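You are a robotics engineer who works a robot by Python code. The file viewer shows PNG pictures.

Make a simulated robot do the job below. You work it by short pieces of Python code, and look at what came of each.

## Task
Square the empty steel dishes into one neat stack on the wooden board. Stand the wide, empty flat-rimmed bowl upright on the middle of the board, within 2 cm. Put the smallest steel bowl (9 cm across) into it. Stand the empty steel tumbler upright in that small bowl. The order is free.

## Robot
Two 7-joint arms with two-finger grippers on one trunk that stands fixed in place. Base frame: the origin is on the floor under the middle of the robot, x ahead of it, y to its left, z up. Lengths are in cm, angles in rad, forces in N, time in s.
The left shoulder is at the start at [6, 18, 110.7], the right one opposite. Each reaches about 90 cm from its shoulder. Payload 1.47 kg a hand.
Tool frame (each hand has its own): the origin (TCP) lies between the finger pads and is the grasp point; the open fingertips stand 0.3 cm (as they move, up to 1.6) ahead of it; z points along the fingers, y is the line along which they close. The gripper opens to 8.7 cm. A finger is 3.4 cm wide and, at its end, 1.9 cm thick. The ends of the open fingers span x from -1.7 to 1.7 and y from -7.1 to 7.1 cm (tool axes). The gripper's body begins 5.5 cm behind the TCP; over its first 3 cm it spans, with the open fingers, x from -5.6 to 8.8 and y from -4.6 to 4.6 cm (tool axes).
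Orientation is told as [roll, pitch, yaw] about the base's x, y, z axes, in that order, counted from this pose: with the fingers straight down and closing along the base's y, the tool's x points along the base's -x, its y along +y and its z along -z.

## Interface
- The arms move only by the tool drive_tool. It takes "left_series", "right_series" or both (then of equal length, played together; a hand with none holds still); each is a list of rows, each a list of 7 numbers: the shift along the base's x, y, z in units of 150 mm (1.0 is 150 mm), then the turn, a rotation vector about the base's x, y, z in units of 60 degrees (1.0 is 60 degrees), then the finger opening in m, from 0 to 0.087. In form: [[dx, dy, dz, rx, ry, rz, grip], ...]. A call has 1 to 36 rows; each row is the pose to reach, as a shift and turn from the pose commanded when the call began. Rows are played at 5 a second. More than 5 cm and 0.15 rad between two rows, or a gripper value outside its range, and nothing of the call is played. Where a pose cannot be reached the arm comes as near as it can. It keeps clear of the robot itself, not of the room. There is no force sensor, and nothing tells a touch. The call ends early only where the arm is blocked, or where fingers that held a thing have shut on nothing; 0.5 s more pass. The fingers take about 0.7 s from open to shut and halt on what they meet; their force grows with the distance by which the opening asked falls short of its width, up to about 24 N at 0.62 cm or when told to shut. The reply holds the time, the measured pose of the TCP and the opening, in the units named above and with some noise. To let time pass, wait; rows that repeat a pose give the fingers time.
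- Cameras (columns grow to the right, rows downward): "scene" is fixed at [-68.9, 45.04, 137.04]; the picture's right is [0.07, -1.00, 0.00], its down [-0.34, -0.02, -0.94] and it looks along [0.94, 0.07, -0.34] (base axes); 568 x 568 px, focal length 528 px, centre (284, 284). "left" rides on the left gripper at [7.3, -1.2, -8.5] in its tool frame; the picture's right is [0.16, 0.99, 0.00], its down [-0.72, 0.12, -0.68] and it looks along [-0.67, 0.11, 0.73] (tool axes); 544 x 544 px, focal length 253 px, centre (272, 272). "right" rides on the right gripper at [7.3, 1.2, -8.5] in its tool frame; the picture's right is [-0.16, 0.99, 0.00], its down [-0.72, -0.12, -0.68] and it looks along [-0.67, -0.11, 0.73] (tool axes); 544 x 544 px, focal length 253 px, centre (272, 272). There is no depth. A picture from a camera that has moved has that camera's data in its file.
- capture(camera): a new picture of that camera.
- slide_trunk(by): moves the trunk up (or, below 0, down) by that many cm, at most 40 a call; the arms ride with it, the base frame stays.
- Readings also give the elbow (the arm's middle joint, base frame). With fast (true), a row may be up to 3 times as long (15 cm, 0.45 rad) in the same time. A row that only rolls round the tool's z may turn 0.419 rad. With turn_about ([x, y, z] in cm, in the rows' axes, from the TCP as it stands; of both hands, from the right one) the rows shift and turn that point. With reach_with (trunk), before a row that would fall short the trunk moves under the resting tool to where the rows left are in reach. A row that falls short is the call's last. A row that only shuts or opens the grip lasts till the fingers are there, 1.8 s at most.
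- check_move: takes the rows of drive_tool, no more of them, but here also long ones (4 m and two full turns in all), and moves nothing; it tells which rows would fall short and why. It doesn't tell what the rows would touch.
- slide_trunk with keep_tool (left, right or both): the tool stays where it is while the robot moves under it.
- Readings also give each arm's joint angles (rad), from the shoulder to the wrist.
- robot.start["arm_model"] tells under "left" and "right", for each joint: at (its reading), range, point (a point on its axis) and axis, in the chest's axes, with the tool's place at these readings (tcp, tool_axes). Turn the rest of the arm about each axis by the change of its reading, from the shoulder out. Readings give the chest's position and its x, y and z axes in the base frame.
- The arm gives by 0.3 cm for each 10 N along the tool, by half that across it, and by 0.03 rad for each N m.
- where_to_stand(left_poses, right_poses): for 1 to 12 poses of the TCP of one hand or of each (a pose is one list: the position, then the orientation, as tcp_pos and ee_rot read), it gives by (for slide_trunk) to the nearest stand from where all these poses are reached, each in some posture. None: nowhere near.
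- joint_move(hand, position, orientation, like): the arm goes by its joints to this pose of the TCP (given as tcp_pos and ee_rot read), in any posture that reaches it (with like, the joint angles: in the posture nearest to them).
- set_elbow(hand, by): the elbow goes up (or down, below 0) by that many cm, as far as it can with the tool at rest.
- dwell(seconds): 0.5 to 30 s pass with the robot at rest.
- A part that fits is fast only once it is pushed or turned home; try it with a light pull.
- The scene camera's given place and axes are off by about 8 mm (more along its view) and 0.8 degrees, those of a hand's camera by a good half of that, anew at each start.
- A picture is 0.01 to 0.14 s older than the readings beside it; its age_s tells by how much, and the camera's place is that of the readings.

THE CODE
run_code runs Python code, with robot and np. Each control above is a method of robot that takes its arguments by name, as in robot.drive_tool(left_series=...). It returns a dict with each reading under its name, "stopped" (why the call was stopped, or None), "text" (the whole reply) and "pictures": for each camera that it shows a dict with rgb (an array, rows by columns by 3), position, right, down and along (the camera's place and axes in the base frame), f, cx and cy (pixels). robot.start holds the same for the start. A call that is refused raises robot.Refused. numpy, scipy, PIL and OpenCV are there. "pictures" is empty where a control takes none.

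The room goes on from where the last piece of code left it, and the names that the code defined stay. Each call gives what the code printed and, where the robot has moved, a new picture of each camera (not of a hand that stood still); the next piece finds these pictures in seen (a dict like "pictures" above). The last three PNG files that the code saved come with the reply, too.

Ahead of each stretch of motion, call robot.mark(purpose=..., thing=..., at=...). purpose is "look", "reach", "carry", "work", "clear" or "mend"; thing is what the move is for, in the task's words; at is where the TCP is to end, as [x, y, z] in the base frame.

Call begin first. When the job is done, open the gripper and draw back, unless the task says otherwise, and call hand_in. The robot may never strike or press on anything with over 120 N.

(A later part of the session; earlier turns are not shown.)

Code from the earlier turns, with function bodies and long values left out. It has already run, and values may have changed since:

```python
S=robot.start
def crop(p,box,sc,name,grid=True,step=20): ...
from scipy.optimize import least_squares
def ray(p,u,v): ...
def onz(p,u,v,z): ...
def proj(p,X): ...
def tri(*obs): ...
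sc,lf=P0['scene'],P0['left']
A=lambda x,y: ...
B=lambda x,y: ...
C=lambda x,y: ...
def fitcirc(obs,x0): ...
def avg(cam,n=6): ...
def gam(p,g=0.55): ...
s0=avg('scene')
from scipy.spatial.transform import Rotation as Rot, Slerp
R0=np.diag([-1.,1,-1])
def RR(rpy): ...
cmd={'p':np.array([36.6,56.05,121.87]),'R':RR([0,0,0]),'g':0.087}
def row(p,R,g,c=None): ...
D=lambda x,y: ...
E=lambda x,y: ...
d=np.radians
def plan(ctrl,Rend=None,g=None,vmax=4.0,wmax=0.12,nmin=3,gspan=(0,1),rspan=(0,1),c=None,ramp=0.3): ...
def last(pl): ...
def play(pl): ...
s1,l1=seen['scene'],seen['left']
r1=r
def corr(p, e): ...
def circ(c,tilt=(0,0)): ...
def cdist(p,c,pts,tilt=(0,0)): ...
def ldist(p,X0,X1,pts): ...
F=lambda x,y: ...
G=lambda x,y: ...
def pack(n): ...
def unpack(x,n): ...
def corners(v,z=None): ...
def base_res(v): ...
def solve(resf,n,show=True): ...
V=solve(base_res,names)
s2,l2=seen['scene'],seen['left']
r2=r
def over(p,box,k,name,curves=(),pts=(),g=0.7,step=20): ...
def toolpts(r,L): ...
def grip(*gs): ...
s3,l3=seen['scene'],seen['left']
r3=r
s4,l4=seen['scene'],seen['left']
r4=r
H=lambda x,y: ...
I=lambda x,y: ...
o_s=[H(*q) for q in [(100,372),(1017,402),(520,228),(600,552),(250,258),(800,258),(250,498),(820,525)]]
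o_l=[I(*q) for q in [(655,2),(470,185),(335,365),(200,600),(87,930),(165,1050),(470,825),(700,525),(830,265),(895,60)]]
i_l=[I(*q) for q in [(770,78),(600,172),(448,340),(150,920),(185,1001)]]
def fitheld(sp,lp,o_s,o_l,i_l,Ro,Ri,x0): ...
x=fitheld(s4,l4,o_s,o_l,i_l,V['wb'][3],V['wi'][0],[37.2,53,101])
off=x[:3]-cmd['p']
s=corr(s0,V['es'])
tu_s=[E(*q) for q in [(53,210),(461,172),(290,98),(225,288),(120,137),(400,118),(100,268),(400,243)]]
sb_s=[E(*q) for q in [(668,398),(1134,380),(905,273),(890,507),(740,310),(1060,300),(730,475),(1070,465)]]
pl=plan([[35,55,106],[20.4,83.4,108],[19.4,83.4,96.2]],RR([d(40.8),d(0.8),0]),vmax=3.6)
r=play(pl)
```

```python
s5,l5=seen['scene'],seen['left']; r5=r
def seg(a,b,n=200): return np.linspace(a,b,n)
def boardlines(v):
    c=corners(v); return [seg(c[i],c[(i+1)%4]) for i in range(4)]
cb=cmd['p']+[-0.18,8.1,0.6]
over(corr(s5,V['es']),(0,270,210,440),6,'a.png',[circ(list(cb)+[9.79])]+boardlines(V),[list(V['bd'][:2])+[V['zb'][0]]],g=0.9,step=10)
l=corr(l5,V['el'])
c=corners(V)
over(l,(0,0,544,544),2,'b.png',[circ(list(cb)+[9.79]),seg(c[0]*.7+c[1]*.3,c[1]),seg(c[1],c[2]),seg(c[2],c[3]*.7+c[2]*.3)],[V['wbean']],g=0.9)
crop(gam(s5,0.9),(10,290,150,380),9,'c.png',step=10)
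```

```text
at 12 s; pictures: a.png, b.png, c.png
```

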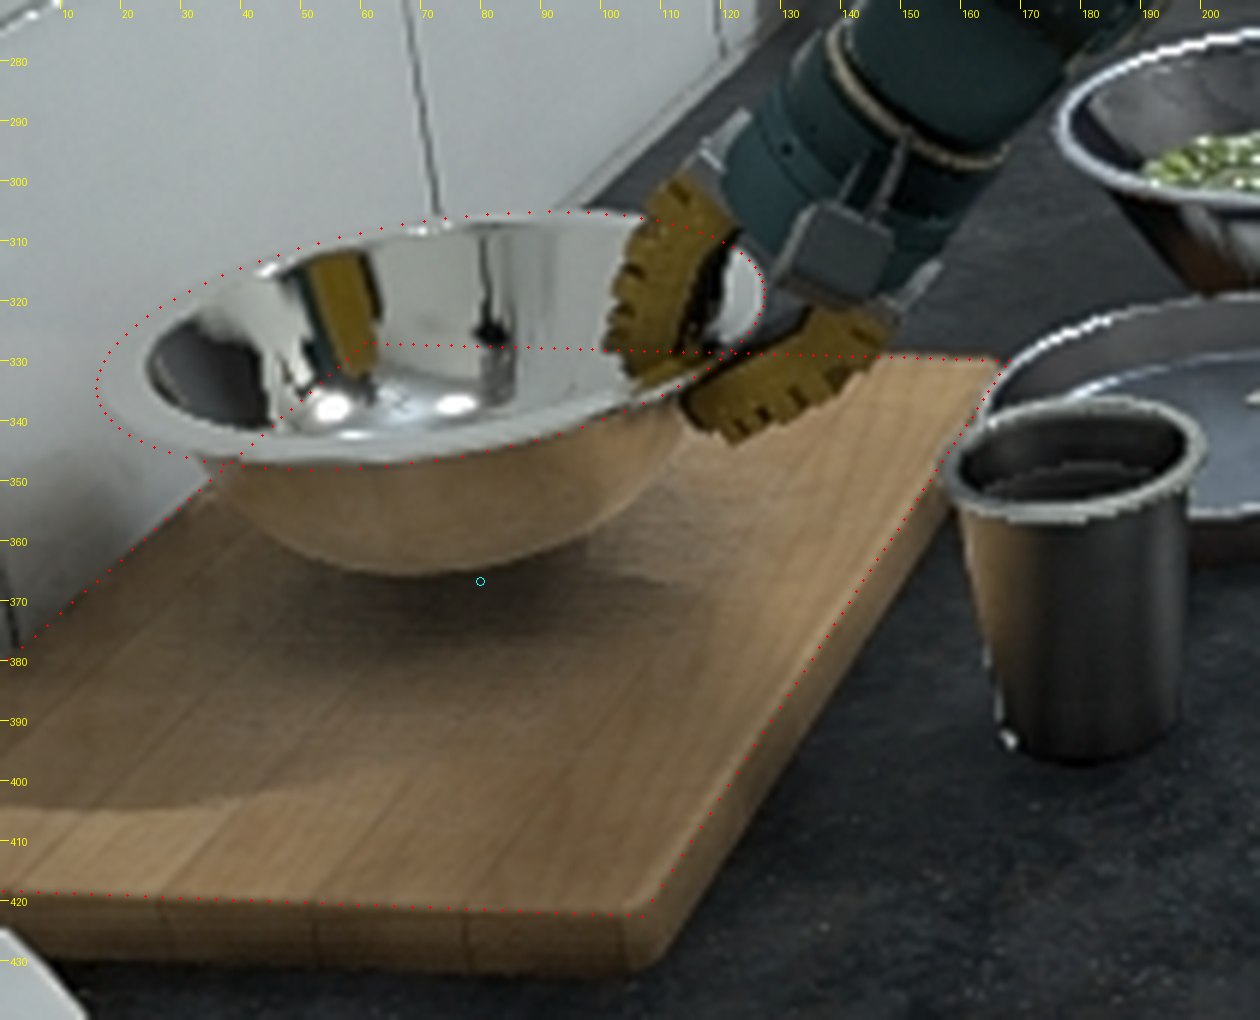

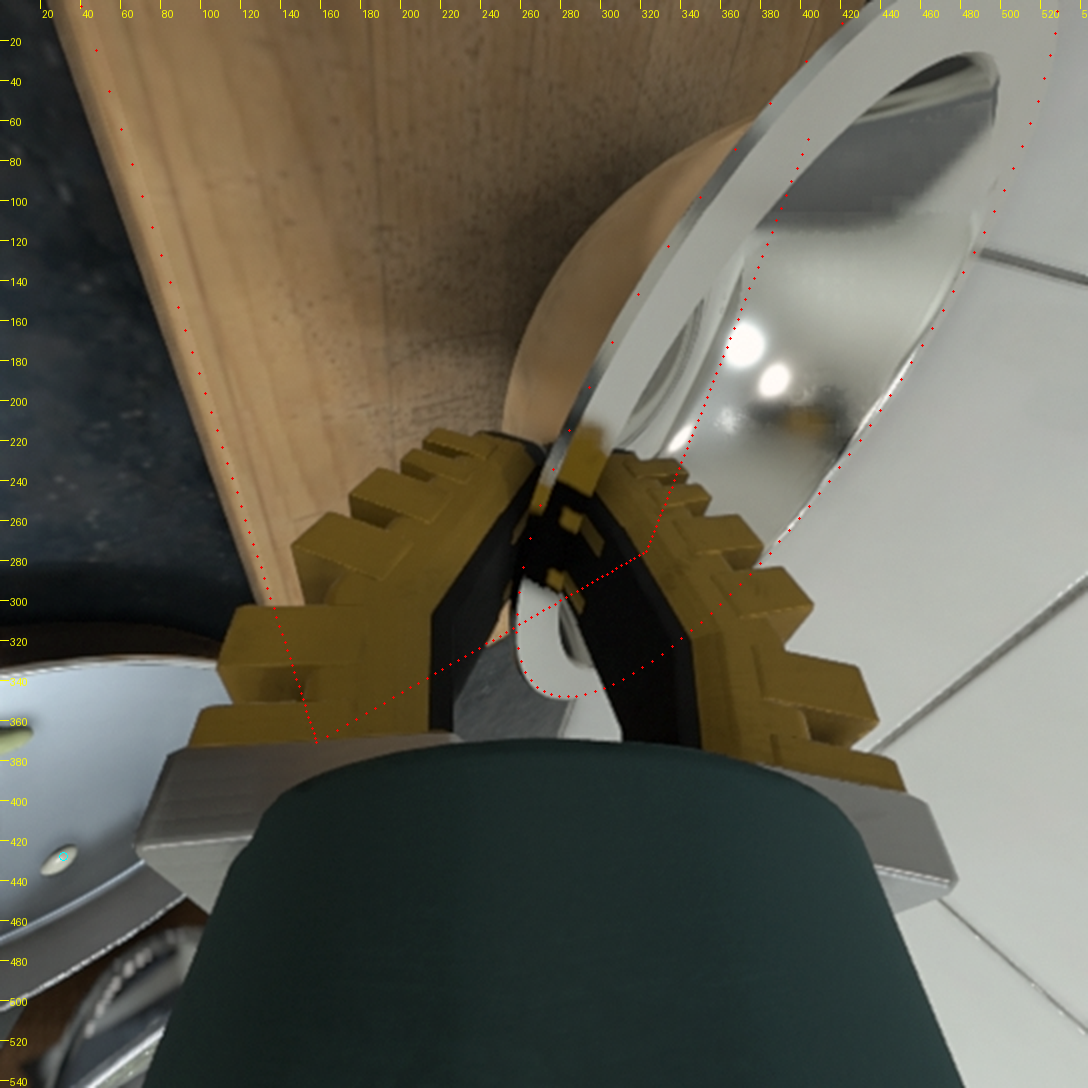

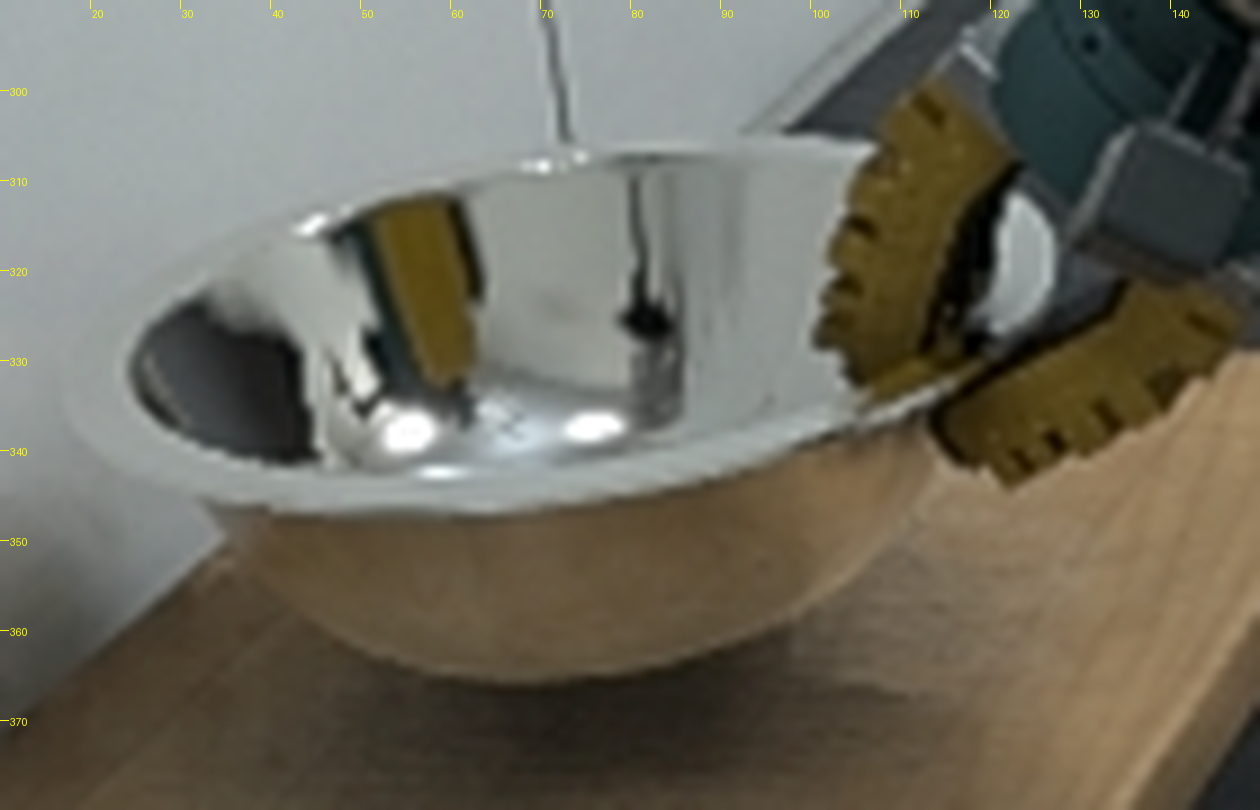

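```python
robot.mark(purpose='carry',thing='wide flat-rimmed bowl',at=[19.3,83.4,93.75])
r=play(plan([[19.3,83.4,93.75]],RR([d(40.5),d(0.6),0]),vmax=0.9))
l6=robot.capture(camera='left')['pictures']['left']; s6=robot.capture(camera='scene')['pictures']['scene']
robot.mark(purpose='clear',thing='wide flat-rimmed bowl',at=[19.3,83.4,93.75])
r=grip(0.038)
crop(gam(s6,0.9),(10,300,150,390),9,'c.png',step=10)
```

```text
4 rows; stopped: None
time: 13.1
left_tcp_pos: [19.42, 83.38, 93.66]
left_ee_rot: [0.711, 0.014, 0.001]
left_width: 0.0
left_joint angles: [1.075, 0.543, -0.325, 1.578, -1.424, 0.117, 0.096]
left_elbow: [15.42, 46.63, 131.79]
left joints allow a turn about the tool's z of: [3.142, -5.585]
trunk travel left (down, up): [-10.7, 12.3]
chest position: [2.95, -0.02, 110.74]
1 rows; stopped: None
time: 14.6
left_tcp_pos: [19.55, 83.34, 93.58]
left_ee_rot: [0.711, 0.016, -0.001]
left_width: 3.94
left_joint angles: [1.061, 0.545, -0.344, 1.583, -1.438, 0.108, 0.115]
left_elbow: [15.63, 46.54, 131.27]
left joints allow a turn about the tool's z of: [3.142, -5.585]
trunk travel left (down, up): [-10.7, 12.3]
chest position: [2.96, -0.02, 110.71]
at 15 s; pictures: scene, left, c.png
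```

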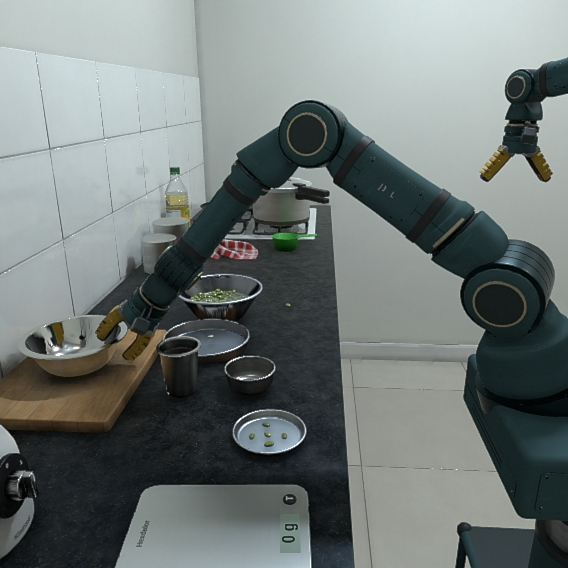

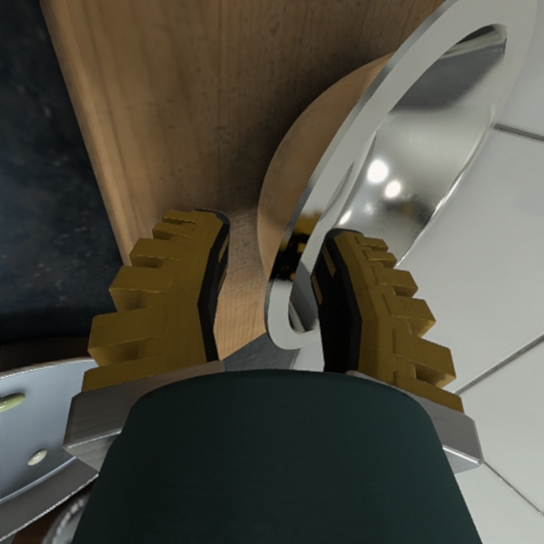

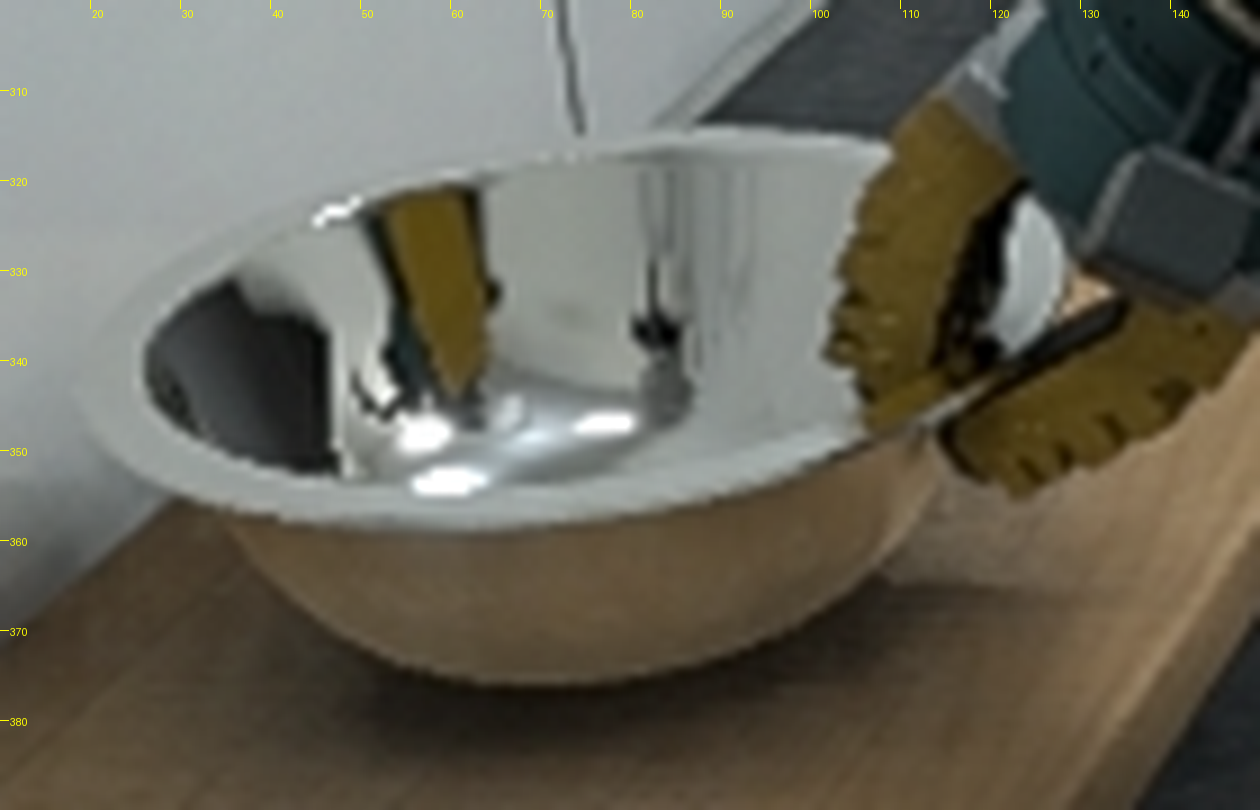

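```python
s7,l7=seen['scene'],seen['left']; r7=r
ZZ=np.arange(0,6.6,0.5)
def hyper(p,pts,c,zb,ZZ=ZZ):
    return np.array([[np.linalg.norm(onz(p,u,v,zb+z)[:2]-np.array(c[:2])) for z in ZZ] for u,v in pts])
np.set_printoptions(suppress=True,linewidth=170)
print(ZZ)
print(hyper(corr(s0,V['es']),[G(*q) for q in [(232,428),(270,485),(325,555),(410,605),(570,631),(720,610),(830,548),(880,475),(907,420)]],V['wb'],85.8).round(2))
J=lambda x,y:(170+x/3,y/3)
print(hyper(corr(l2,V['el']),[J(*q) for q in [(680,148),(580,185),(480,245),(400,310),(330,385),(275,480),(242,590),(240,690),(258,780),(288,860)]],V['wb'],85.8).round(2))
print(hyper(corr(l1,V['el']),[F(*q) for q in [(600,210),(500,290),(420,385),(350,500),(323,620),(335,740)]],V['wb'],85.8).round(2))
# hand camera in the tool frame
def cam_in_tool(lp,r):
    l=corr(lp,V['el']); M=RR(r['left_ee_rot']).as_matrix()@R0
    q=dict(l); q['position']=M.T@(l['position']-np.array(r['left_tcp_pos']))
    for k in('right','down','along'): q[k]=M.T@l[k]
    return q
cs=[cam_in_tool(a,b) for a,b in [(lf,S),(l1,r1),(l2,r2),(l3,r3),(l4,r4),(l5,r5),(l7,r7)]]
CT=dict(cs[0])
for k in('position','right','down','along'): CT[k]=np.mean([c[k] for c in cs],0)
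print(CT['position'])
CM=dict(CT)
for k in('position','right','down','along'): CM[k]=CT[k]*[1,-1,1]
for a,b in zip([(435,428),(423,443),(411,449),(401,466),(379,468),(349,496),(330,512),(291,546),(238,606),(216,668),(432,612)],[(676,458),(688,473),(702,484),(711,498),(738,514),(763,546),(780,566),(814,605),(858,667),(879,720),(691,640)]):
    print(tri((CM,a[0]/2,a[1]/2),(CT,b[0]/2,b[1]/2)))
K=lambda x,y:(120+x/4,190+y/4)
print('open 4.2')
for a,b in zip([(178,84),(154,116),(135,132),(117,162),(70,195),(30,262),(307,460),(400,128)],[(1063,203),(1083,236),(1100,258),(1116,288),(1162,330),(1198,396),(971,520),(862,195)]):
    print(tri((CM,*K(*a)),(CT,*K(*b))))
crop(gam(s7,0.9),(10,300,150,390),9,'a.png',step=10)
crop(gam(l7,1.0),(230,0,544,374),3,'b.png')
```

```text
[0.  0.5 1.  1.5 2.  2.5 3.  3.5 4.  4.5 5.  5.5 6.  6.5]
[[10.3   9.57  8.92  8.36  7.92  7.61  7.46  7.46  7.62  7.93  8.38  8.94  9.59 10.32]
 [ 7.67  7.19  6.85  6.66  6.64  6.78  7.09  7.54  8.11  8.77  9.5  10.29 11.13 12.  ]
 [ 5.43  5.51  5.78  6.22  6.78  7.44  8.18  8.98  9.82 10.7  11.6  12.52 13.46 14.41]
 [ 4.38  5.04  5.8   6.62  7.5   8.4   9.32 10.26 11.21 12.17 13.13 14.1  15.08 16.06]
 [ 3.93  4.93  5.92  6.92  7.91  8.9   9.9  10.89 11.89 12.88 13.88 14.87 15.86 16.86]
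 [ 4.41  5.11  5.89  6.74  7.62  8.53  9.46 10.4  11.36 12.32 13.29 14.26 15.24 16.22]
 [ 5.87  5.87  6.05  6.39  6.88  7.47  8.16  8.91  9.72 10.56 11.44 12.34 13.26 14.2 ]
 [ 8.26  7.73  7.32  7.04  6.93  6.97  7.19  7.54  8.03  8.63  9.31 10.06 10.86 11.71]
 [10.71  9.95  9.26  8.66  8.16  7.79  7.56  7.49  7.58  7.82  8.21  8.72  9.34 10.04]]
[[11.1  10.31  9.58  8.94  8.4   7.99  7.72  7.62  7.68  7.91  8.29  8.8   9.42 10.13]
 [ 7.82  7.44  7.16  6.99  6.94  7.02  7.22  7.53  7.94  8.43  8.99  9.61 10.27 10.98]
 [ 5.78  5.83  5.99  6.23  6.56  6.96  7.42  7.93  8.48  9.07  9.68 10.31 10.97 11.63]
 [ 4.96  5.32  5.74  6.21  6.72  7.25  7.81  8.38  8.97  9.57 10.18 10.8  11.43 12.06]
 [ 4.79  5.33  5.88  6.45  7.02  7.6   8.19  8.78  9.37  9.97 10.57 11.17 11.77 12.37]
 [ 4.8   5.39  5.98  6.57  7.17  7.76  8.35  8.94  9.53 10.12 10.71 11.3  11.89 12.48]
 [ 4.94  5.44  5.97  6.52  7.08  7.64  8.22  8.8   9.39  9.98 10.57 11.17 11.77 12.37]
 [ 5.37  5.62  5.94  6.33  6.77  7.25  7.77  8.31  8.88  9.47 10.08 10.69 11.32 11.96]
 [ 6.97  6.75  6.64  6.65  6.76  6.99  7.3   7.71  8.18  8.72  9.3   9.93 10.59 11.27]
 [10.57  9.84  9.18  8.61  8.15  7.83  7.64  7.61  7.74  8.02  8.44  8.97  9.6  10.3 ]]
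[[ 7.26  7.07  6.95  6.92  6.96  7.08  7.28  7.55  7.87  8.25  8.68  9.15  9.65 10.19]
 [ 5.42  5.59  5.83  6.13  6.48  6.87  7.31  7.78  8.27  8.78  9.31  9.86 10.42 10.99]
 [ 4.58  5.03  5.51  6.01  6.52  7.05  7.59  8.14  8.7   9.26  9.83 10.4  10.97 11.55]
 [ 4.63  5.19  5.76  6.32  6.89  7.46  8.02  8.59  9.15  9.72 10.29 10.85 11.42 11.99]
 [ 4.72  5.22  5.73  6.26  6.79  7.34  7.88  8.44  8.99  9.55 10.12 10.68 11.25 11.82]
 [ 5.24  5.44  5.7   6.02  6.4   6.81  7.26  7.74  8.24  8.77  9.31  9.86 10.42 11.  ]]
[ 7.15290451 -1.45173041 -8.05519178]
(array([0.4 , 3.09, 3.04]), [0.05, 0.05])
(array([0.42, 3.26, 2.34]), [0.07, 0.07])
(array([0.58, 3.43, 1.75]), [0.05, 0.05])
(array([0.54, 3.53, 1.19]), [0.1, 0.1])
(array([0.9 , 3.8 , 0.37]), [0.0, 0.0])
(array([ 0.75,  4.18, -0.42]), [0.01, 0.01])
(array([ 0.74,  4.37, -0.94]), [0.0, 0.0])
(array([ 0.71,  4.73, -1.88]), [0.01, 0.01])
(array([ 0.61,  5.07, -3.14]), [0.0, 0.0])
(array([ 0.65,  4.9 , -4.19]), [0.03, 0.03])
(array([ 0.37,  2.25, -2.71]), [0.02, 0.02])
open 4.2
(array([0.61, 5.37, 2.28]), [0.02, 0.02])
(array([0.54, 5.46, 1.69]), [0.03, 0.03])
(array([0.55, 5.54, 1.31]), [0.01, 0.01])
(array([0.53, 5.55, 0.78]), [0.01, 0.01])
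(array([ 0.68,  5.67, -0.06]), [0.01, 0.01])
(array([ 0.67,  5.65, -1.04]), [0.02, 0.02])
(array([ 0.41,  2.87, -2.72]), [0.03, 0.03])
(array([0.31, 2.88, 2.38]), [0.03, 0.03])
at 15 s; pictures: a.png, b.png
```

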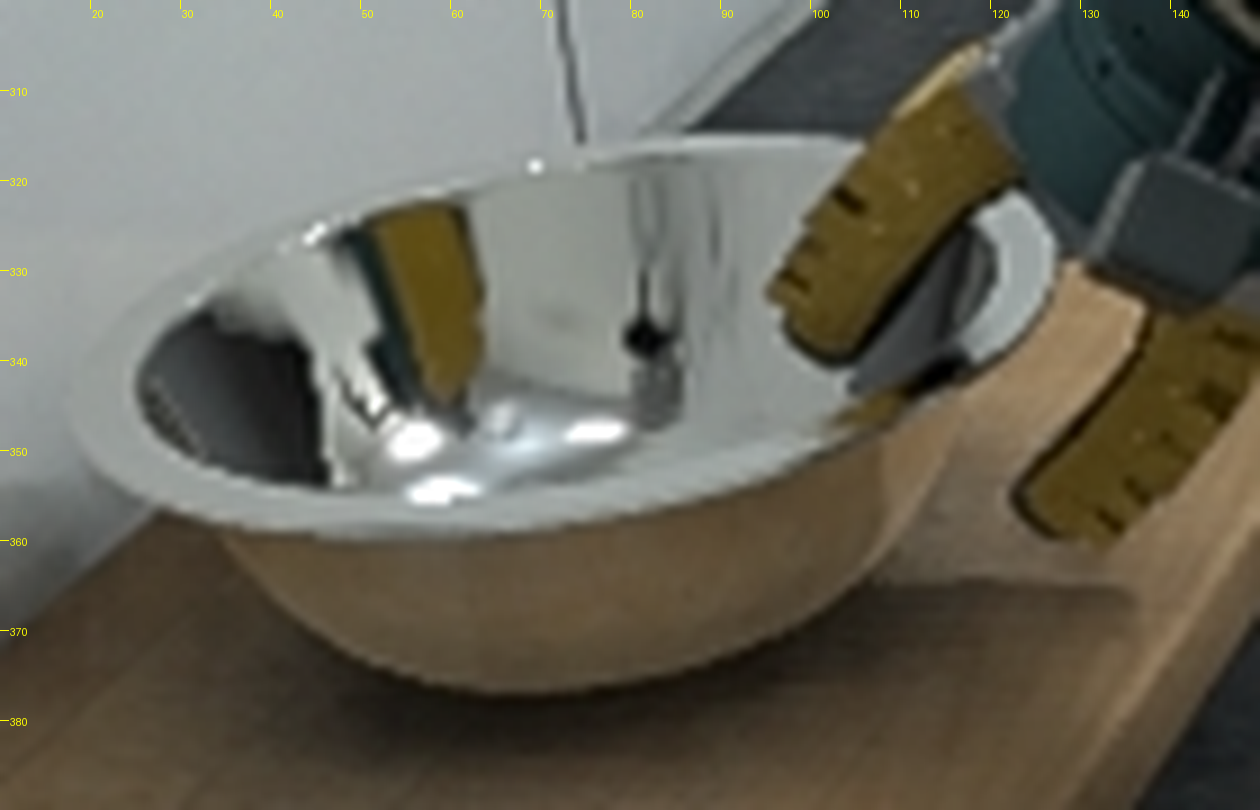

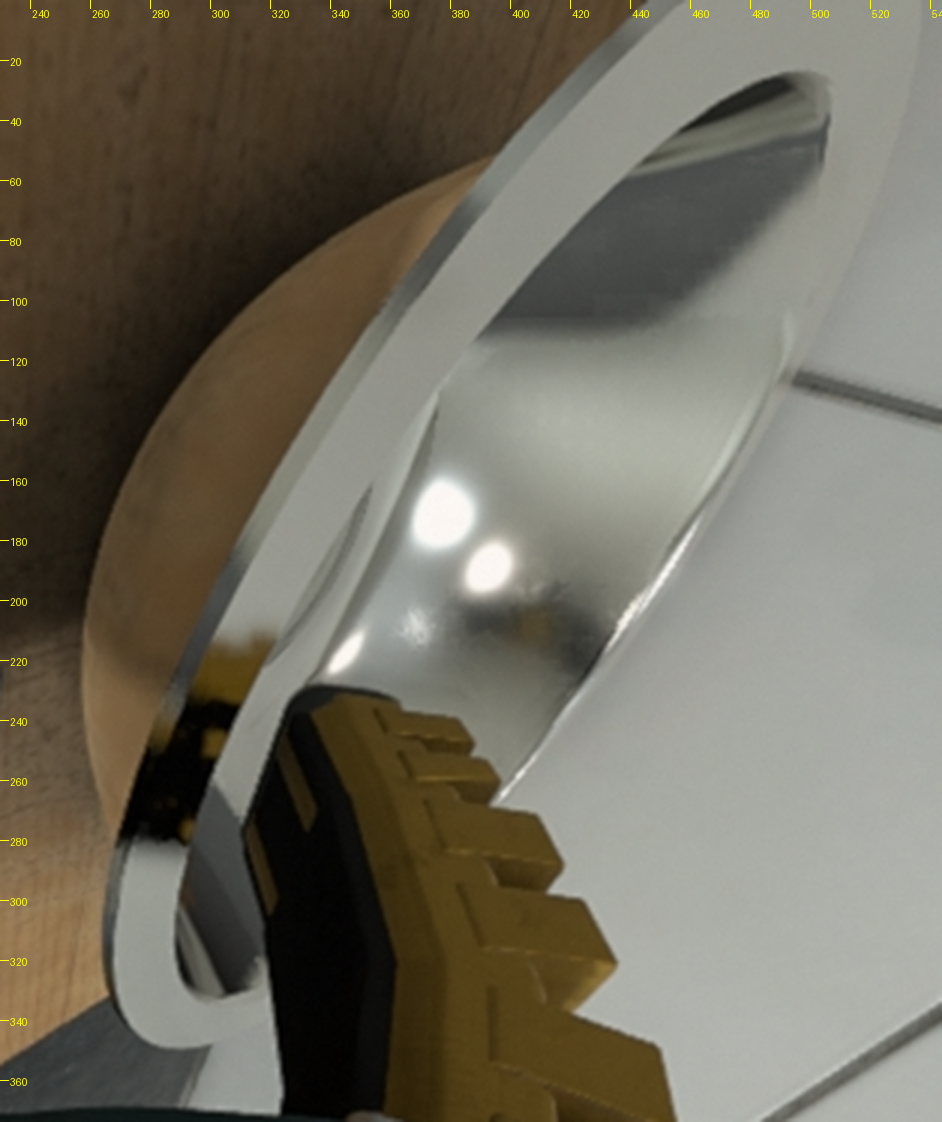

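```python
L9=lambda x,y:(10+x/9,300+y/9)
o_s=[L9(*q) for q in [(68,405),(1058,255),(770,131),(430,538),(200,517),(700,509),(260,232),(570,154)]]
o_l=[I(*q) for q in [(680,2),(490,190),(370,345),(240,565),(115,930),(190,1049),(795,375),(500,808),(915,60)]]
i_l=[I(*q) for q in [(800,70),(625,175),(485,325),(178,900),(222,997)]]
WB=fitheld(s7,l7,o_s,o_l,i_l,V['wb'][3],V['wi'][0],[19.2,91.5,94.4])
def handpts(w):
    k=min(w/4.2,1.5); P=[]
    for (y0,z0),(y1,z1),hx in [((0.1,1.6),(2.2,1.2),1.2),((2.6,1.3),(4.62,.83),1.35),((3.0,-.1),(4.77,-.46),1.5),((3.55,-1.5),(4.86,-2),1.7),((4.05,-2.75),(4.9,-3.2),1.7),((4.35,-3.85),(4.9,-4.3),1.7),((4.3,-6),(4.6,-6.3),1.9)]:
        for sy in(-1,1):
            for x in(-hx,0,hx): P.append([x,sy*(y0+(y1-y0)*k),z0+(z1-z0)*k])
    for a in np.linspace(0,6.28,16):
        for z in(-5.5,-9,-13): P.append([3.8*np.cos(a),3.8*np.sin(a),z])
    for x in(6,9.3):
        for y in(-3,.5):
            for z in(-7.3,-10): P.append([x,y,z])
    return np.array(P)
def clear(pl,cyls):
    out=[]
    for p,R,g in pl:
        X=p+R.apply(handpts(g*100)@R0.T); o=[]
        for cx,cy,zt,rr in cyls:
            a=np.hypot(X[:,0]-cx,X[:,1]-cy)-rr; b=X[:,2]-zt
            o.append(np.where((a<0)&(b<0),np.maximum(a,b),np.hypot(np.maximum(a,0),np.maximum(b,0))).min())
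        out.append(np.r_[p,np.degrees(R.as_euler('xyz')[0]),o])
    print(np.array(out).round(1))
pl=plan([[19.3,75.5,104],[17.8,53,108],[17.5,53.0,95.5]],RR([d(5),0,0]),0.03,vmax=3.8,rspan=(0.1,1),gspan=(0.3,0.4))
clear(pl,[(15.2,70.4,95.2,4.1),(17.5,57.9,90,4.9),(19.3,91.6,94.4,9.8)])
for th in (3,5,7,9):
    seq=[([17.5,53.4,90.3],th),([17.5,53.4,102],th),([19.3,87.6,102],th),([19.3,87.6,92.5],th)]
    print(th,robot.check_move(left_series=[row(*q) for q in pl]+[row(p,RR([d(t),0,0]),0.03) for p,t in seq])['text'])
```

```text
[19.26 91.66 94.54  0.33 -0.17  0.01  0.02  0.04] [ 0.1 -0.4  1.1 -0.5 -0.4  1.2  0.1 -1.  -1.2  0.1  0.7  0.4 -0.3  0.7 -0.2 -0.2 -0.4  0.8 -0.3 -0.3  0.1 -0.5  0.   0.1  0.2]
[[ 19.3  82.8  94.5  40.5   1.7  14.   -0.3]
 [ 19.3  81.5  95.8  40.5   1.3  13.5   1. ]
 [ 19.2  79.3  97.7  38.5   1.2  12.9   3.5]
 [ 19.1  76.2  99.6  34.6   1.2  11.9   6.3]
 [ 18.9  72.8 101.2  30.7   3.1  10.7   9.5]
 [ 18.7  69.2 102.4  26.7   4.6  10.3  12.4]
 [ 18.5  65.5 103.1  22.7   6.5  10.7  15.4]
 [ 18.3  61.8 103.3  18.8   7.9  11.   18.4]
 [ 18.   58.1 102.6  14.8   8.6  10.6  21.2]
 [ 17.8  55.  100.7  11.    9.    9.1  23.5]
 [ 17.6  53.4  98.3   8.    9.2   6.8  24.5]
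 [ 17.5  53.   96.4   6.    9.2   5.2  24.7]
 [ 17.5  53.   95.5   5.    9.2   4.3  24.7]]
3 every row is in reach
5 every row is in reach
7 every row is in reach
9 every row is in reach
at 15 s; pictures: scene
```

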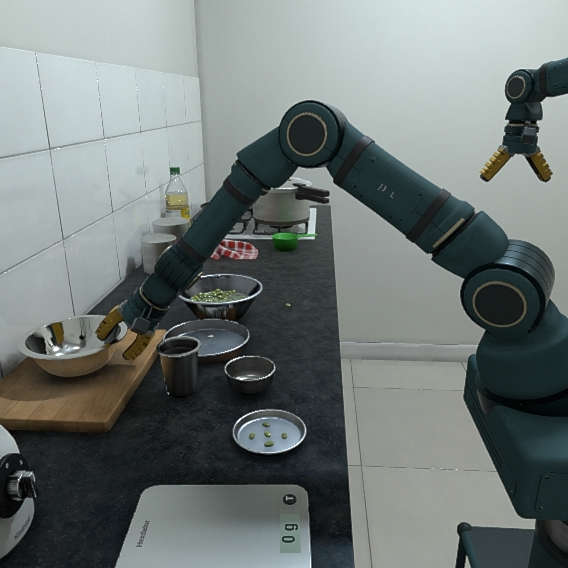

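```python
pl=plan([[19.8,76.0,106.5],[17.8,53,108],[17.5,53.0,95.5]],RR([d(5),0,0]),0.03,vmax=3.8,rspan=(0.05,1),gspan=(0.3,0.35))
clear(pl,[(15.2,70.4,95.2,4.1),(17.5,57.9,90,4.9)])
robot.mark(purpose='reach',thing='smallest steel bowl',at=[17.5,53.0,95.5])
r=play(pl)
```

```text
[[ 19.3  82.9  94.5  40.5   1.8  14.1]
 [ 19.4  81.9  95.9  39.9   1.8  14. ]
 [ 19.4  80.2  97.8  37.4   1.9  13.7]
 [ 19.3  77.6  99.9  34.1   1.7  13.2]
 [ 19.2  74.4 101.7  30.6   3.5  12.1]
 [ 19.1  71.1 103.   27.2   5.1  11.5]
 [ 18.8  67.6 103.9  23.7   6.6  11.5]
 [ 18.6  64.  104.1  20.2   8.   11.8]
 [ 18.3  60.4 103.8  16.7   8.8  11.7]
 [ 18.   57.1 102.5  13.3   9.   10.6]
 [ 17.7  54.5 100.3  10.    9.1   8.8]
 [ 17.6  53.4  98.    7.5   9.2   6.6]
 [ 17.5  53.   96.4   5.8   9.2   5.1]
 [ 17.5  53.   95.5   5.    9.2   4.3]]
14 rows; stopped: None
time: 17.8
left_tcp_pos: [17.59, 52.9, 95.45]
left_ee_rot: [0.085, 0.0, 0.0]
left_width: 3.14
left_joint angles: [1.342, 0.056, 0.141, 2.3, -0.412, 0.408, -0.853]
left_elbow: [7.89, 35.5, 142.58]
left joints allow a turn about the tool's z of: [2.094, -3.84]
trunk travel left (down, up): [-10.7, 12.3]
chest position: [2.94, -0.03, 110.72]
at 18 s; pictures: scene, left
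```

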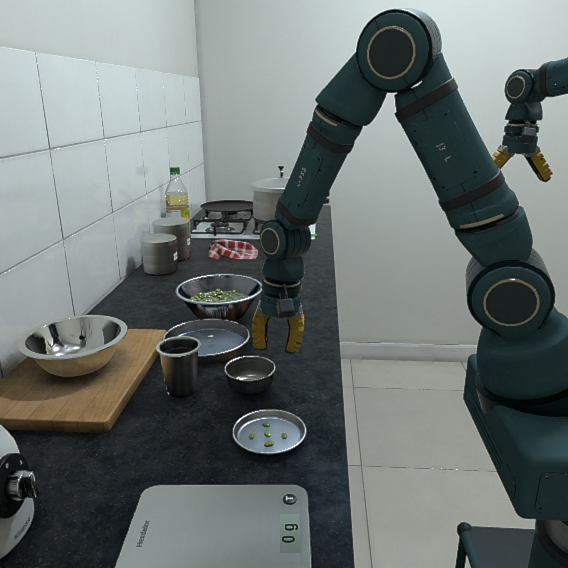

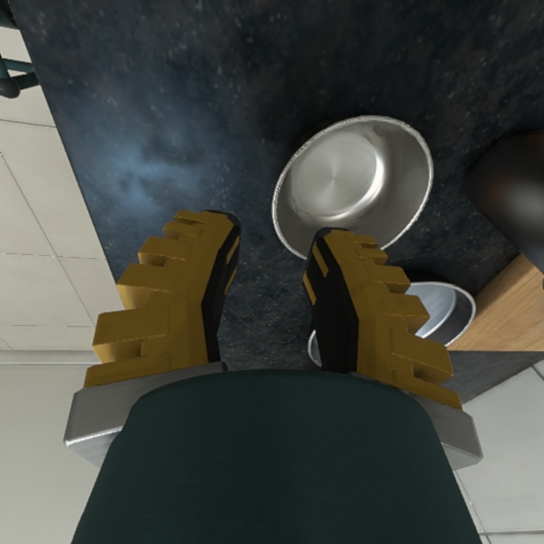

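```python
s8,l8=seen['scene'],seen['left']; r8=r
over(corr(l8,V['el']),(250,100,450,290),6,'a.png',[circ([17.5,57.9,89.83,4.84])],[[17.5,57.9,85.9]],g=0.8,step=10)
over(corr(s8,V['es']),(210,300,320,405),10,'b.png',[circ([17.5,57.9,89.83,4.84])],toolpts(r,[[0,0,0],[0,1.55,1.3],[0,-1.55,1.3]]),g=0.6,step=10)
crop(gam(l8,0.5),(400,100,544,380),4,'c.png')
```

```text
at 18 s; pictures: a.png, b.png, c.png
```

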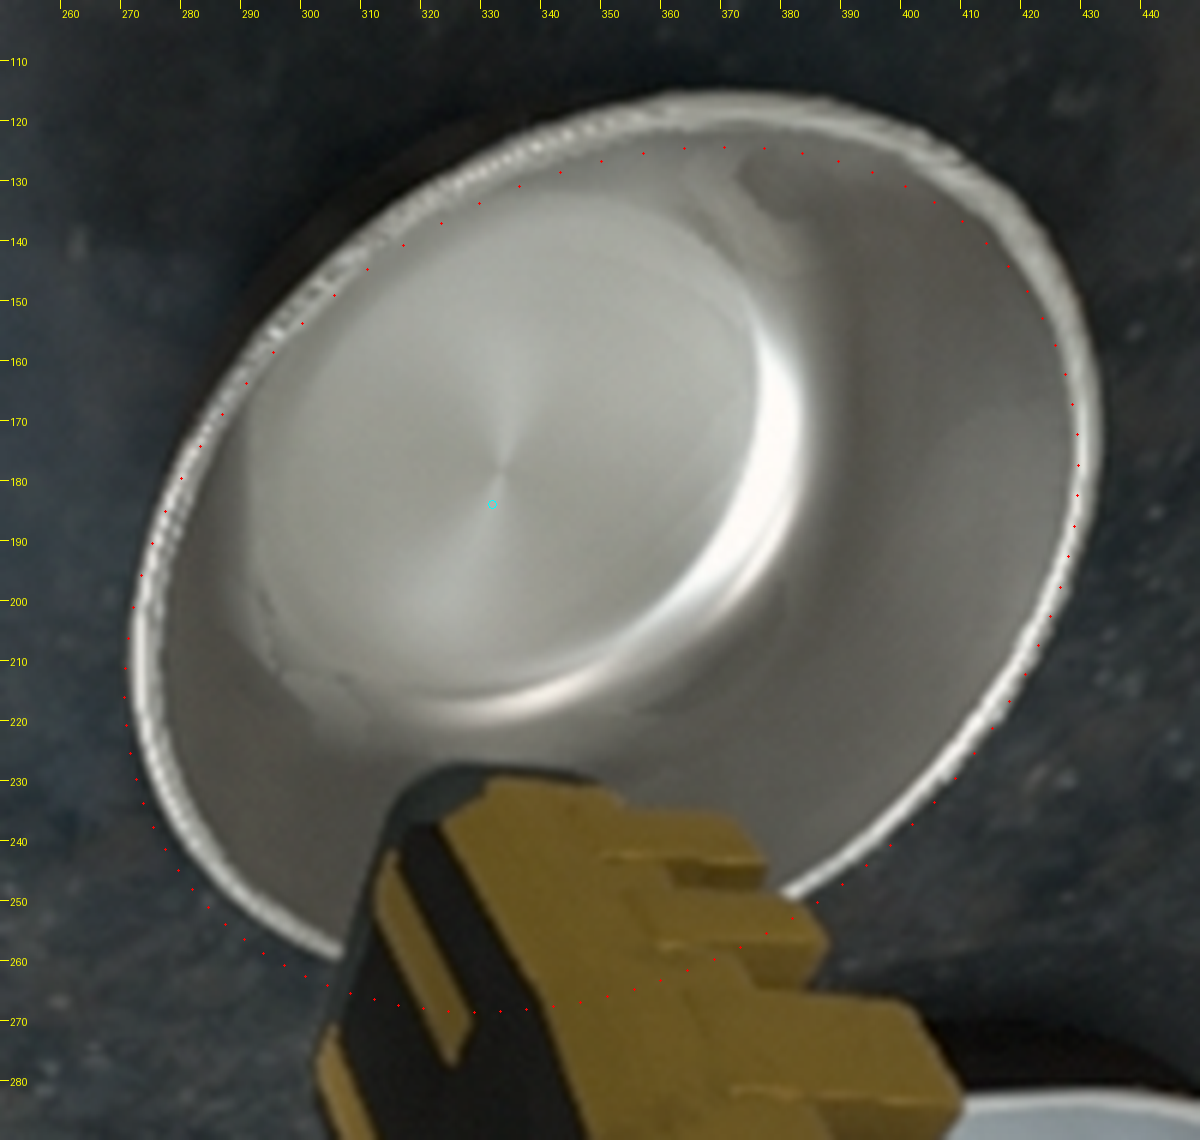

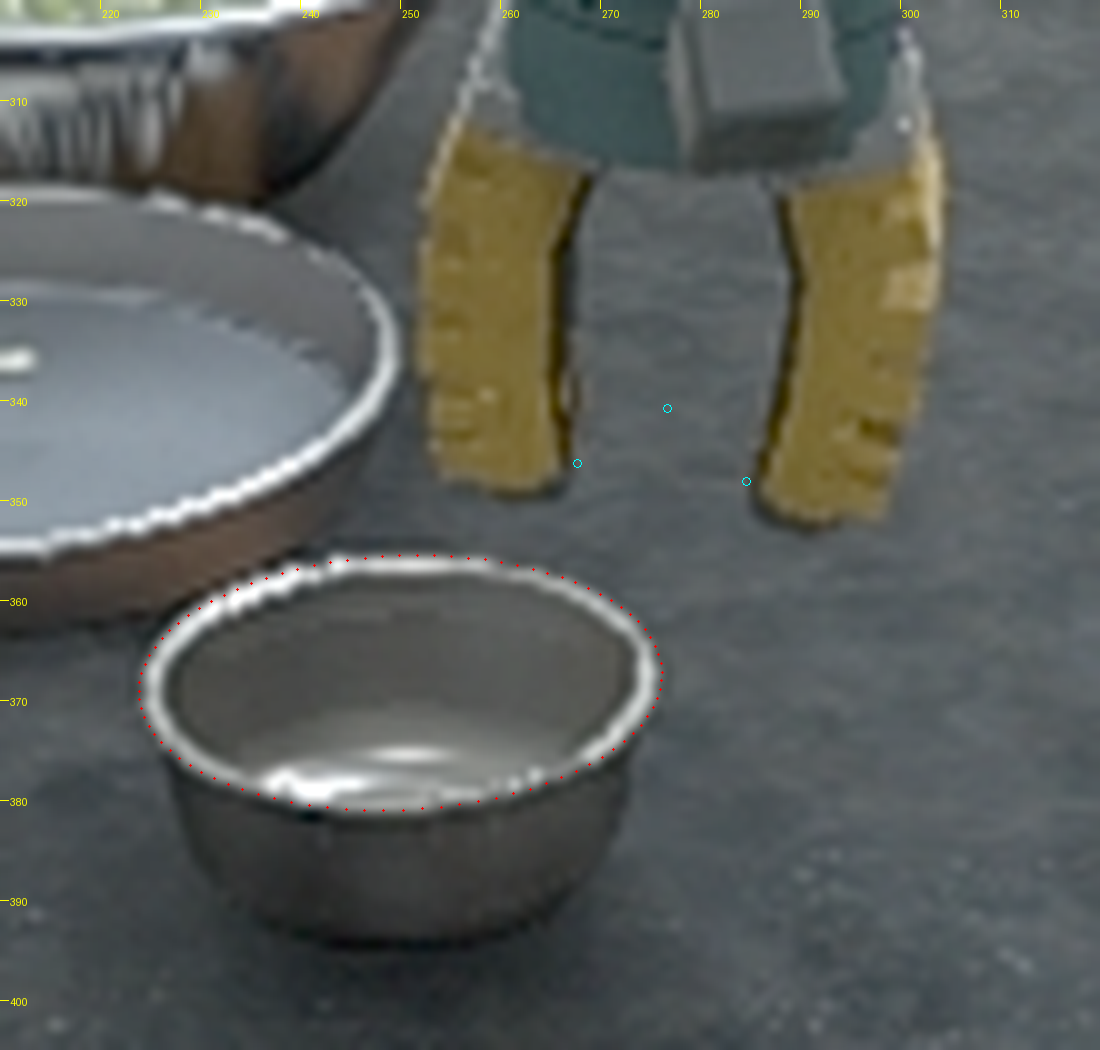

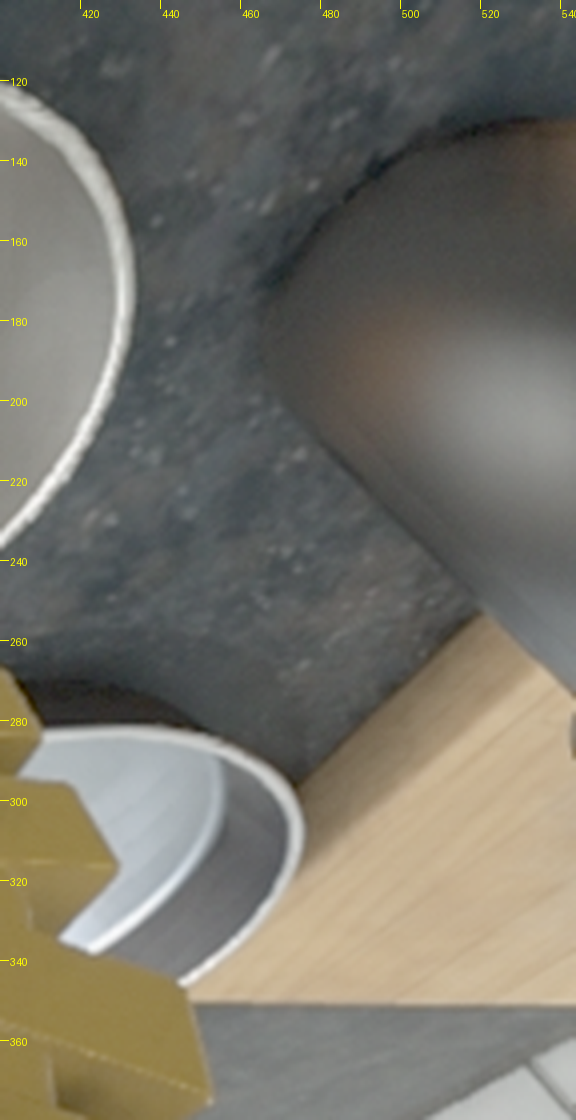

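```python
M6=lambda x,y:(250+x/6,100+y/6); N4=lambda x,y:(400+x/4,100+y/4)
sb_l=[M6(*q) for q in [(735,89),(1103,420),(128,650),(335,962),(790,900),(400,198),(215,385),(990,180),(1015,700),(195,875)]]
n2={k:V[k] for k in V}; n2['sb']=[17.1,57.8,90,4.8]
def res2(v):
    R=base_res(v); s=corr(sc,v['es']); e=corr(l8,v['el']); f5=corr(l5,v['el'])
    R['sb_s']=(cdist(s,v['sb'],sb_s)-0.25)/.5; R['sb_l']=cdist(e,v['sb'],sb_l)
    R['sb_c']=(proj(e,[v['sb'][0],v['sb'][1],v['zc'][0]+0.12])-M6(502,470))/1.5
    c0,c1,c2,c3=corners(v); d0,d1,d2,d3=corners(v,v['zc'][0])
    R['b8']=np.r_[ldist(e,c1,c2,[N4(200,1003),N4(570,1006)]),ldist(e,d0,d1,[N4(310,778),N4(478,615)])]/1.5
    e0=[0,v['edge'][0],v['zc'][0]]; e1=[100,v['edge'][0]+v['edge'][1],v['zc'][0]]
    R['e8']=ldist(e,e0,e1,[(57,127),(106,255)])/2
    R['b5']=np.r_[(proj(f5,v['wbean'])-[29.5,430])/1.5,ldist(f5,c1,c2,[(248,319.5)])/1.5]
    t=np.array(r8['left_tcp_pos'])+RR(r8['left_ee_rot']).apply([-1.0,0,-1.3])
    R['t8']=(proj(s,t)-[276.2,351.5])/[.6,1.3]
    R['camy']=np.array([(CT['position'][1]+(np.stack([CT['right'],CT['down'],CT['along']],1)@(v['el'][:3]-V['el'][:3]))[1]+1.27)/.1])
    return R
V2=solve(res2,n2)
SB=V2['sb']
O=lambda x,y:(210+x/10,300+y/10)
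print(np.arange(0,4.3,.5))
print(hyper(corr(s8,V2['es']),[O(*q) for q in [(168,780),(180,840),(215,895),(280,935),(400,951),(520,930),(590,880),(622,815),(634,750)]],SB,V2['zc'][0],np.arange(0,4.3,.5)).round(2))
```

```text
es [ 0.12 -0.55  0.06  0.07 -0.32  0.23] +- [0.32 0.37 0.47 0.19 0.18 0.13]
el [-0.2  -0.16  0.49 -0.18 -0.05 -0.14] +- [0.09 0.21 0.24 0.14 0.14 0.11]
wb [38.05 51.48 92.4   9.75] +- [0.31 0.09 0.07 0.04]
wi [8.49] +- [0.04]
zc [86.] +- [0.11]
zb [88.02] +- [0.13]
bd [19.2  91.48  0.24 35.64 24.8 ] +- [0.32 0.21 0.31 0.26 0.25]
edge [40.66  0.47] +- [0.12 0.32]
bean [57.94 53.53 86.37] +- [0.37 0.19 0.15]
wbean [37.55 69.73 86.52] +- [0.34 0.11 0.15]
tip [0.34 1.29] +- [0.18 0.19]
sb [17.07 57.84 90.13  4.73] +- [0.32 0.07 0.13 0.04]
   ps [ 0.2 -1.1  0.1  0.1 -0.6  0.5]
   pl [-0.7 -0.5  1.1 -0.6 -0.2 -0.5]
   wb_s [0.4 0.7 0.7 0.9 0.7 0.  1.2 1.2]
   wb_a [-0.4  0.4  0.   0.2 -0.1 -1.6 -0.  -3.1]
   wb_b [-0.5  0.4  0.8 -0.1  0.4  0.3 -0.9  1.  -0.3]
   wi [-0.8 -0.7 -0.1  0.8  1.1 -0.2  1.1 -1.7  0.3 -0.6 -1.4  0.4]
   b_s [-0.1  0.9 -0.1  0.5  0.5 -0.6  0.   0.3 -0.   1.5  0.4 -0.2]
   b_a [-1.2  0.9  0.4 -2.1]
   b_b [ 0.  -0.7 -1.  -2.2]
   edge [-0.  -0.  -1.1 -0.   0.7  0.4]
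   bean [-0.2  0.   0.2  0.  -0.2]
   wbean [-0.2  0.2 -0.3  0.2  0.3]
   tips [ 0.6 -0.2 -0.2  0.5  0.2 -0.6]
   sb_s [ 0.1 -0.5  0.7  0.2  0.8  0.2  0.1 -0.1]
   sb_l [ 0.4 -0.  -0.5 -0.6 -0.9  0.5  0.  -0.7  0.4  0.9]
   sb_c [-0.6 -0.2]
   b8 [ 0.7  0.8 -1.1 -0.7]
   e8 [ 0.2 -0.2]
   b5 [-0.1 -0.1 -0.2]
   t8 [-0.4 -1. ]
   camy [0.1]
[0.  0.5 1.  1.5 2.  2.5 3.  3.5 4. ]
[[6.04 5.47 5.   4.64 4.43 4.4  4.53 4.83 5.25]
 [4.61 4.34 4.22 4.28 4.51 4.87 5.36 5.92 6.55]
 [3.63 3.78 4.1  4.56 5.11 5.73 6.4  7.11 7.84]
 [3.06 3.61 4.26 4.95 5.68 6.43 7.2  7.98 8.77]
 [2.65 3.46 4.28 5.09 5.9  6.72 7.53 8.35 9.16]
 [2.9  3.53 4.23 4.96 5.72 6.49 7.27 8.07 8.86]
 [3.39 3.57 3.93 4.41 4.99 5.64 6.33 7.05 7.79]
 [4.49 4.17 4.01 4.03 4.23 4.59 5.06 5.63 6.27]
 [6.2  5.59 5.06 4.63 4.35 4.24 4.31 4.55 4.94]]
at 18 s; pictures: none, as the robot has not moved
```

```python
V1=V; V=V2
robot.mark(purpose='reach',thing='smallest steel bowl',at=[17.0,53.4,90.55])
pl=plan([[17.0,53.2,93.5],[17.0,53.4,90.55]],vmax=1.6)
r=play(pl)
l9=robot.capture(camera='left')['pictures']['left']
r=grip(0.0)
over(corr(l9,V['el']),(190,100,500,380),4,'a.png',[circ(SB)],g=0.8)
```

```text
5 rows; stopped: None
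time: 19.2
left_tcp_pos: [17.13, 53.23, 90.36]
left_ee_rot: [0.084, -0.001, 0.0]
left_width: 3.14
left_joint angles: [1.356, 0.194, 0.126, 2.3, -0.614, 0.284, -0.675]
left_elbow: [8.59, 39.41, 140.1]
left joints allow a turn about the tool's z of: [2.793, -5.411]
trunk travel left (down, up): [-10.7, 12.3]
chest position: [2.95, -0.02, 110.73]
1 rows; stopped: None
time: 19.9
left_tcp_pos: [17.13, 53.21, 90.41]
left_ee_rot: [0.087, -0.001, 0.001]
left_width: 0.0
left_joint angles: [1.356, 0.192, 0.126, 2.302, -0.613, 0.284, -0.677]
left_elbow: [8.55, 39.61, 139.73]
left joints allow a turn about the tool's z of: [2.793, -5.411]
trunk travel left (down, up): [-10.7, 12.3]
chest position: [2.95, -0.04, 110.73]
at 20 s; pictures: scene, left, a.png
```

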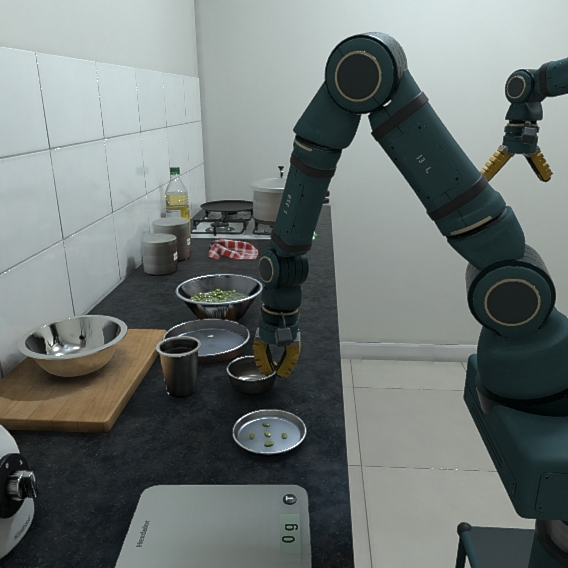

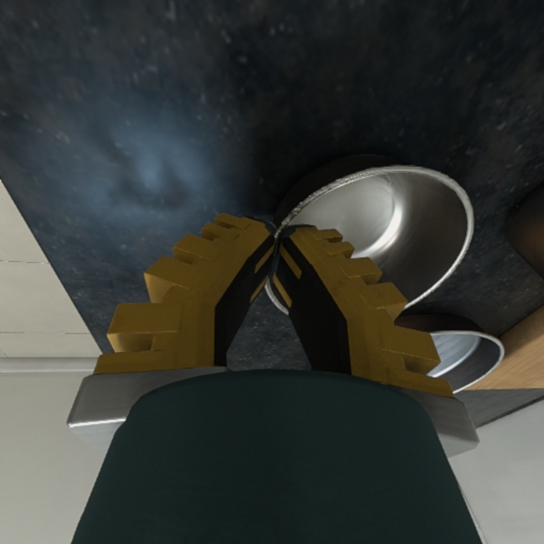

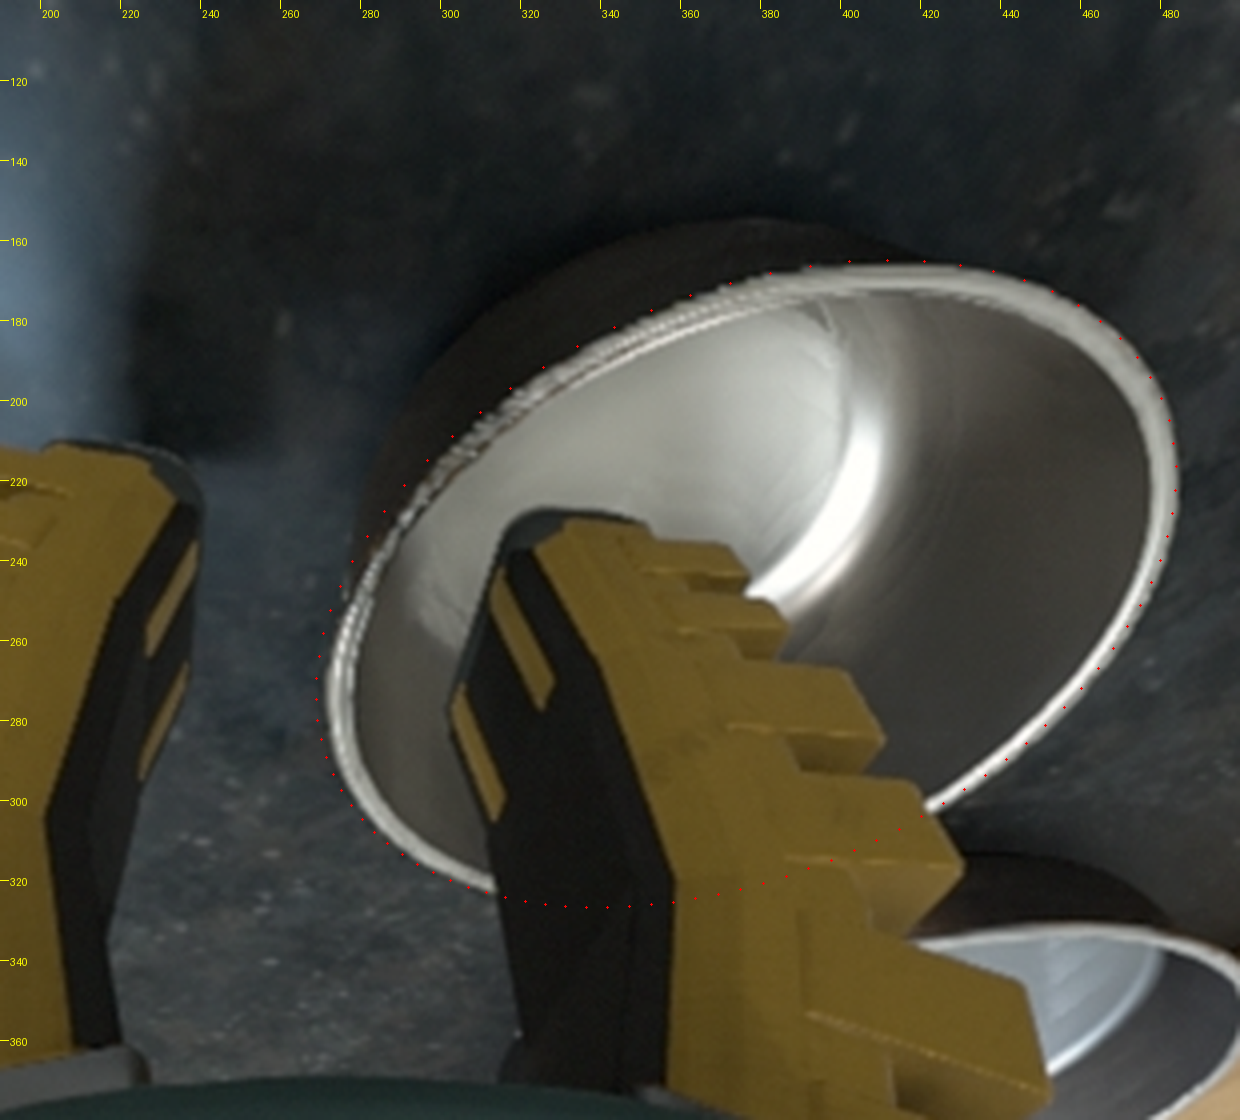

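```python
s10,l10=seen['scene'],seen['left']; r10=r
over(corr(l10,V['el']),(220,150,400,340),6,'a.png',[circ(SB)],toolpts(r,[[0,0,0],[0,0,1.5],[1.3,0,1.5],[-1.3,0,1.5]]),g=0.6)
over(corr(s10,V['es']),(210,310,320,405),10,'b.png',[circ(SB)],toolpts(r,[[0,0,0],[0,0,1.5]]),g=0.6,step=10)
```

```text
at 20 s; pictures: a.png, b.png
```

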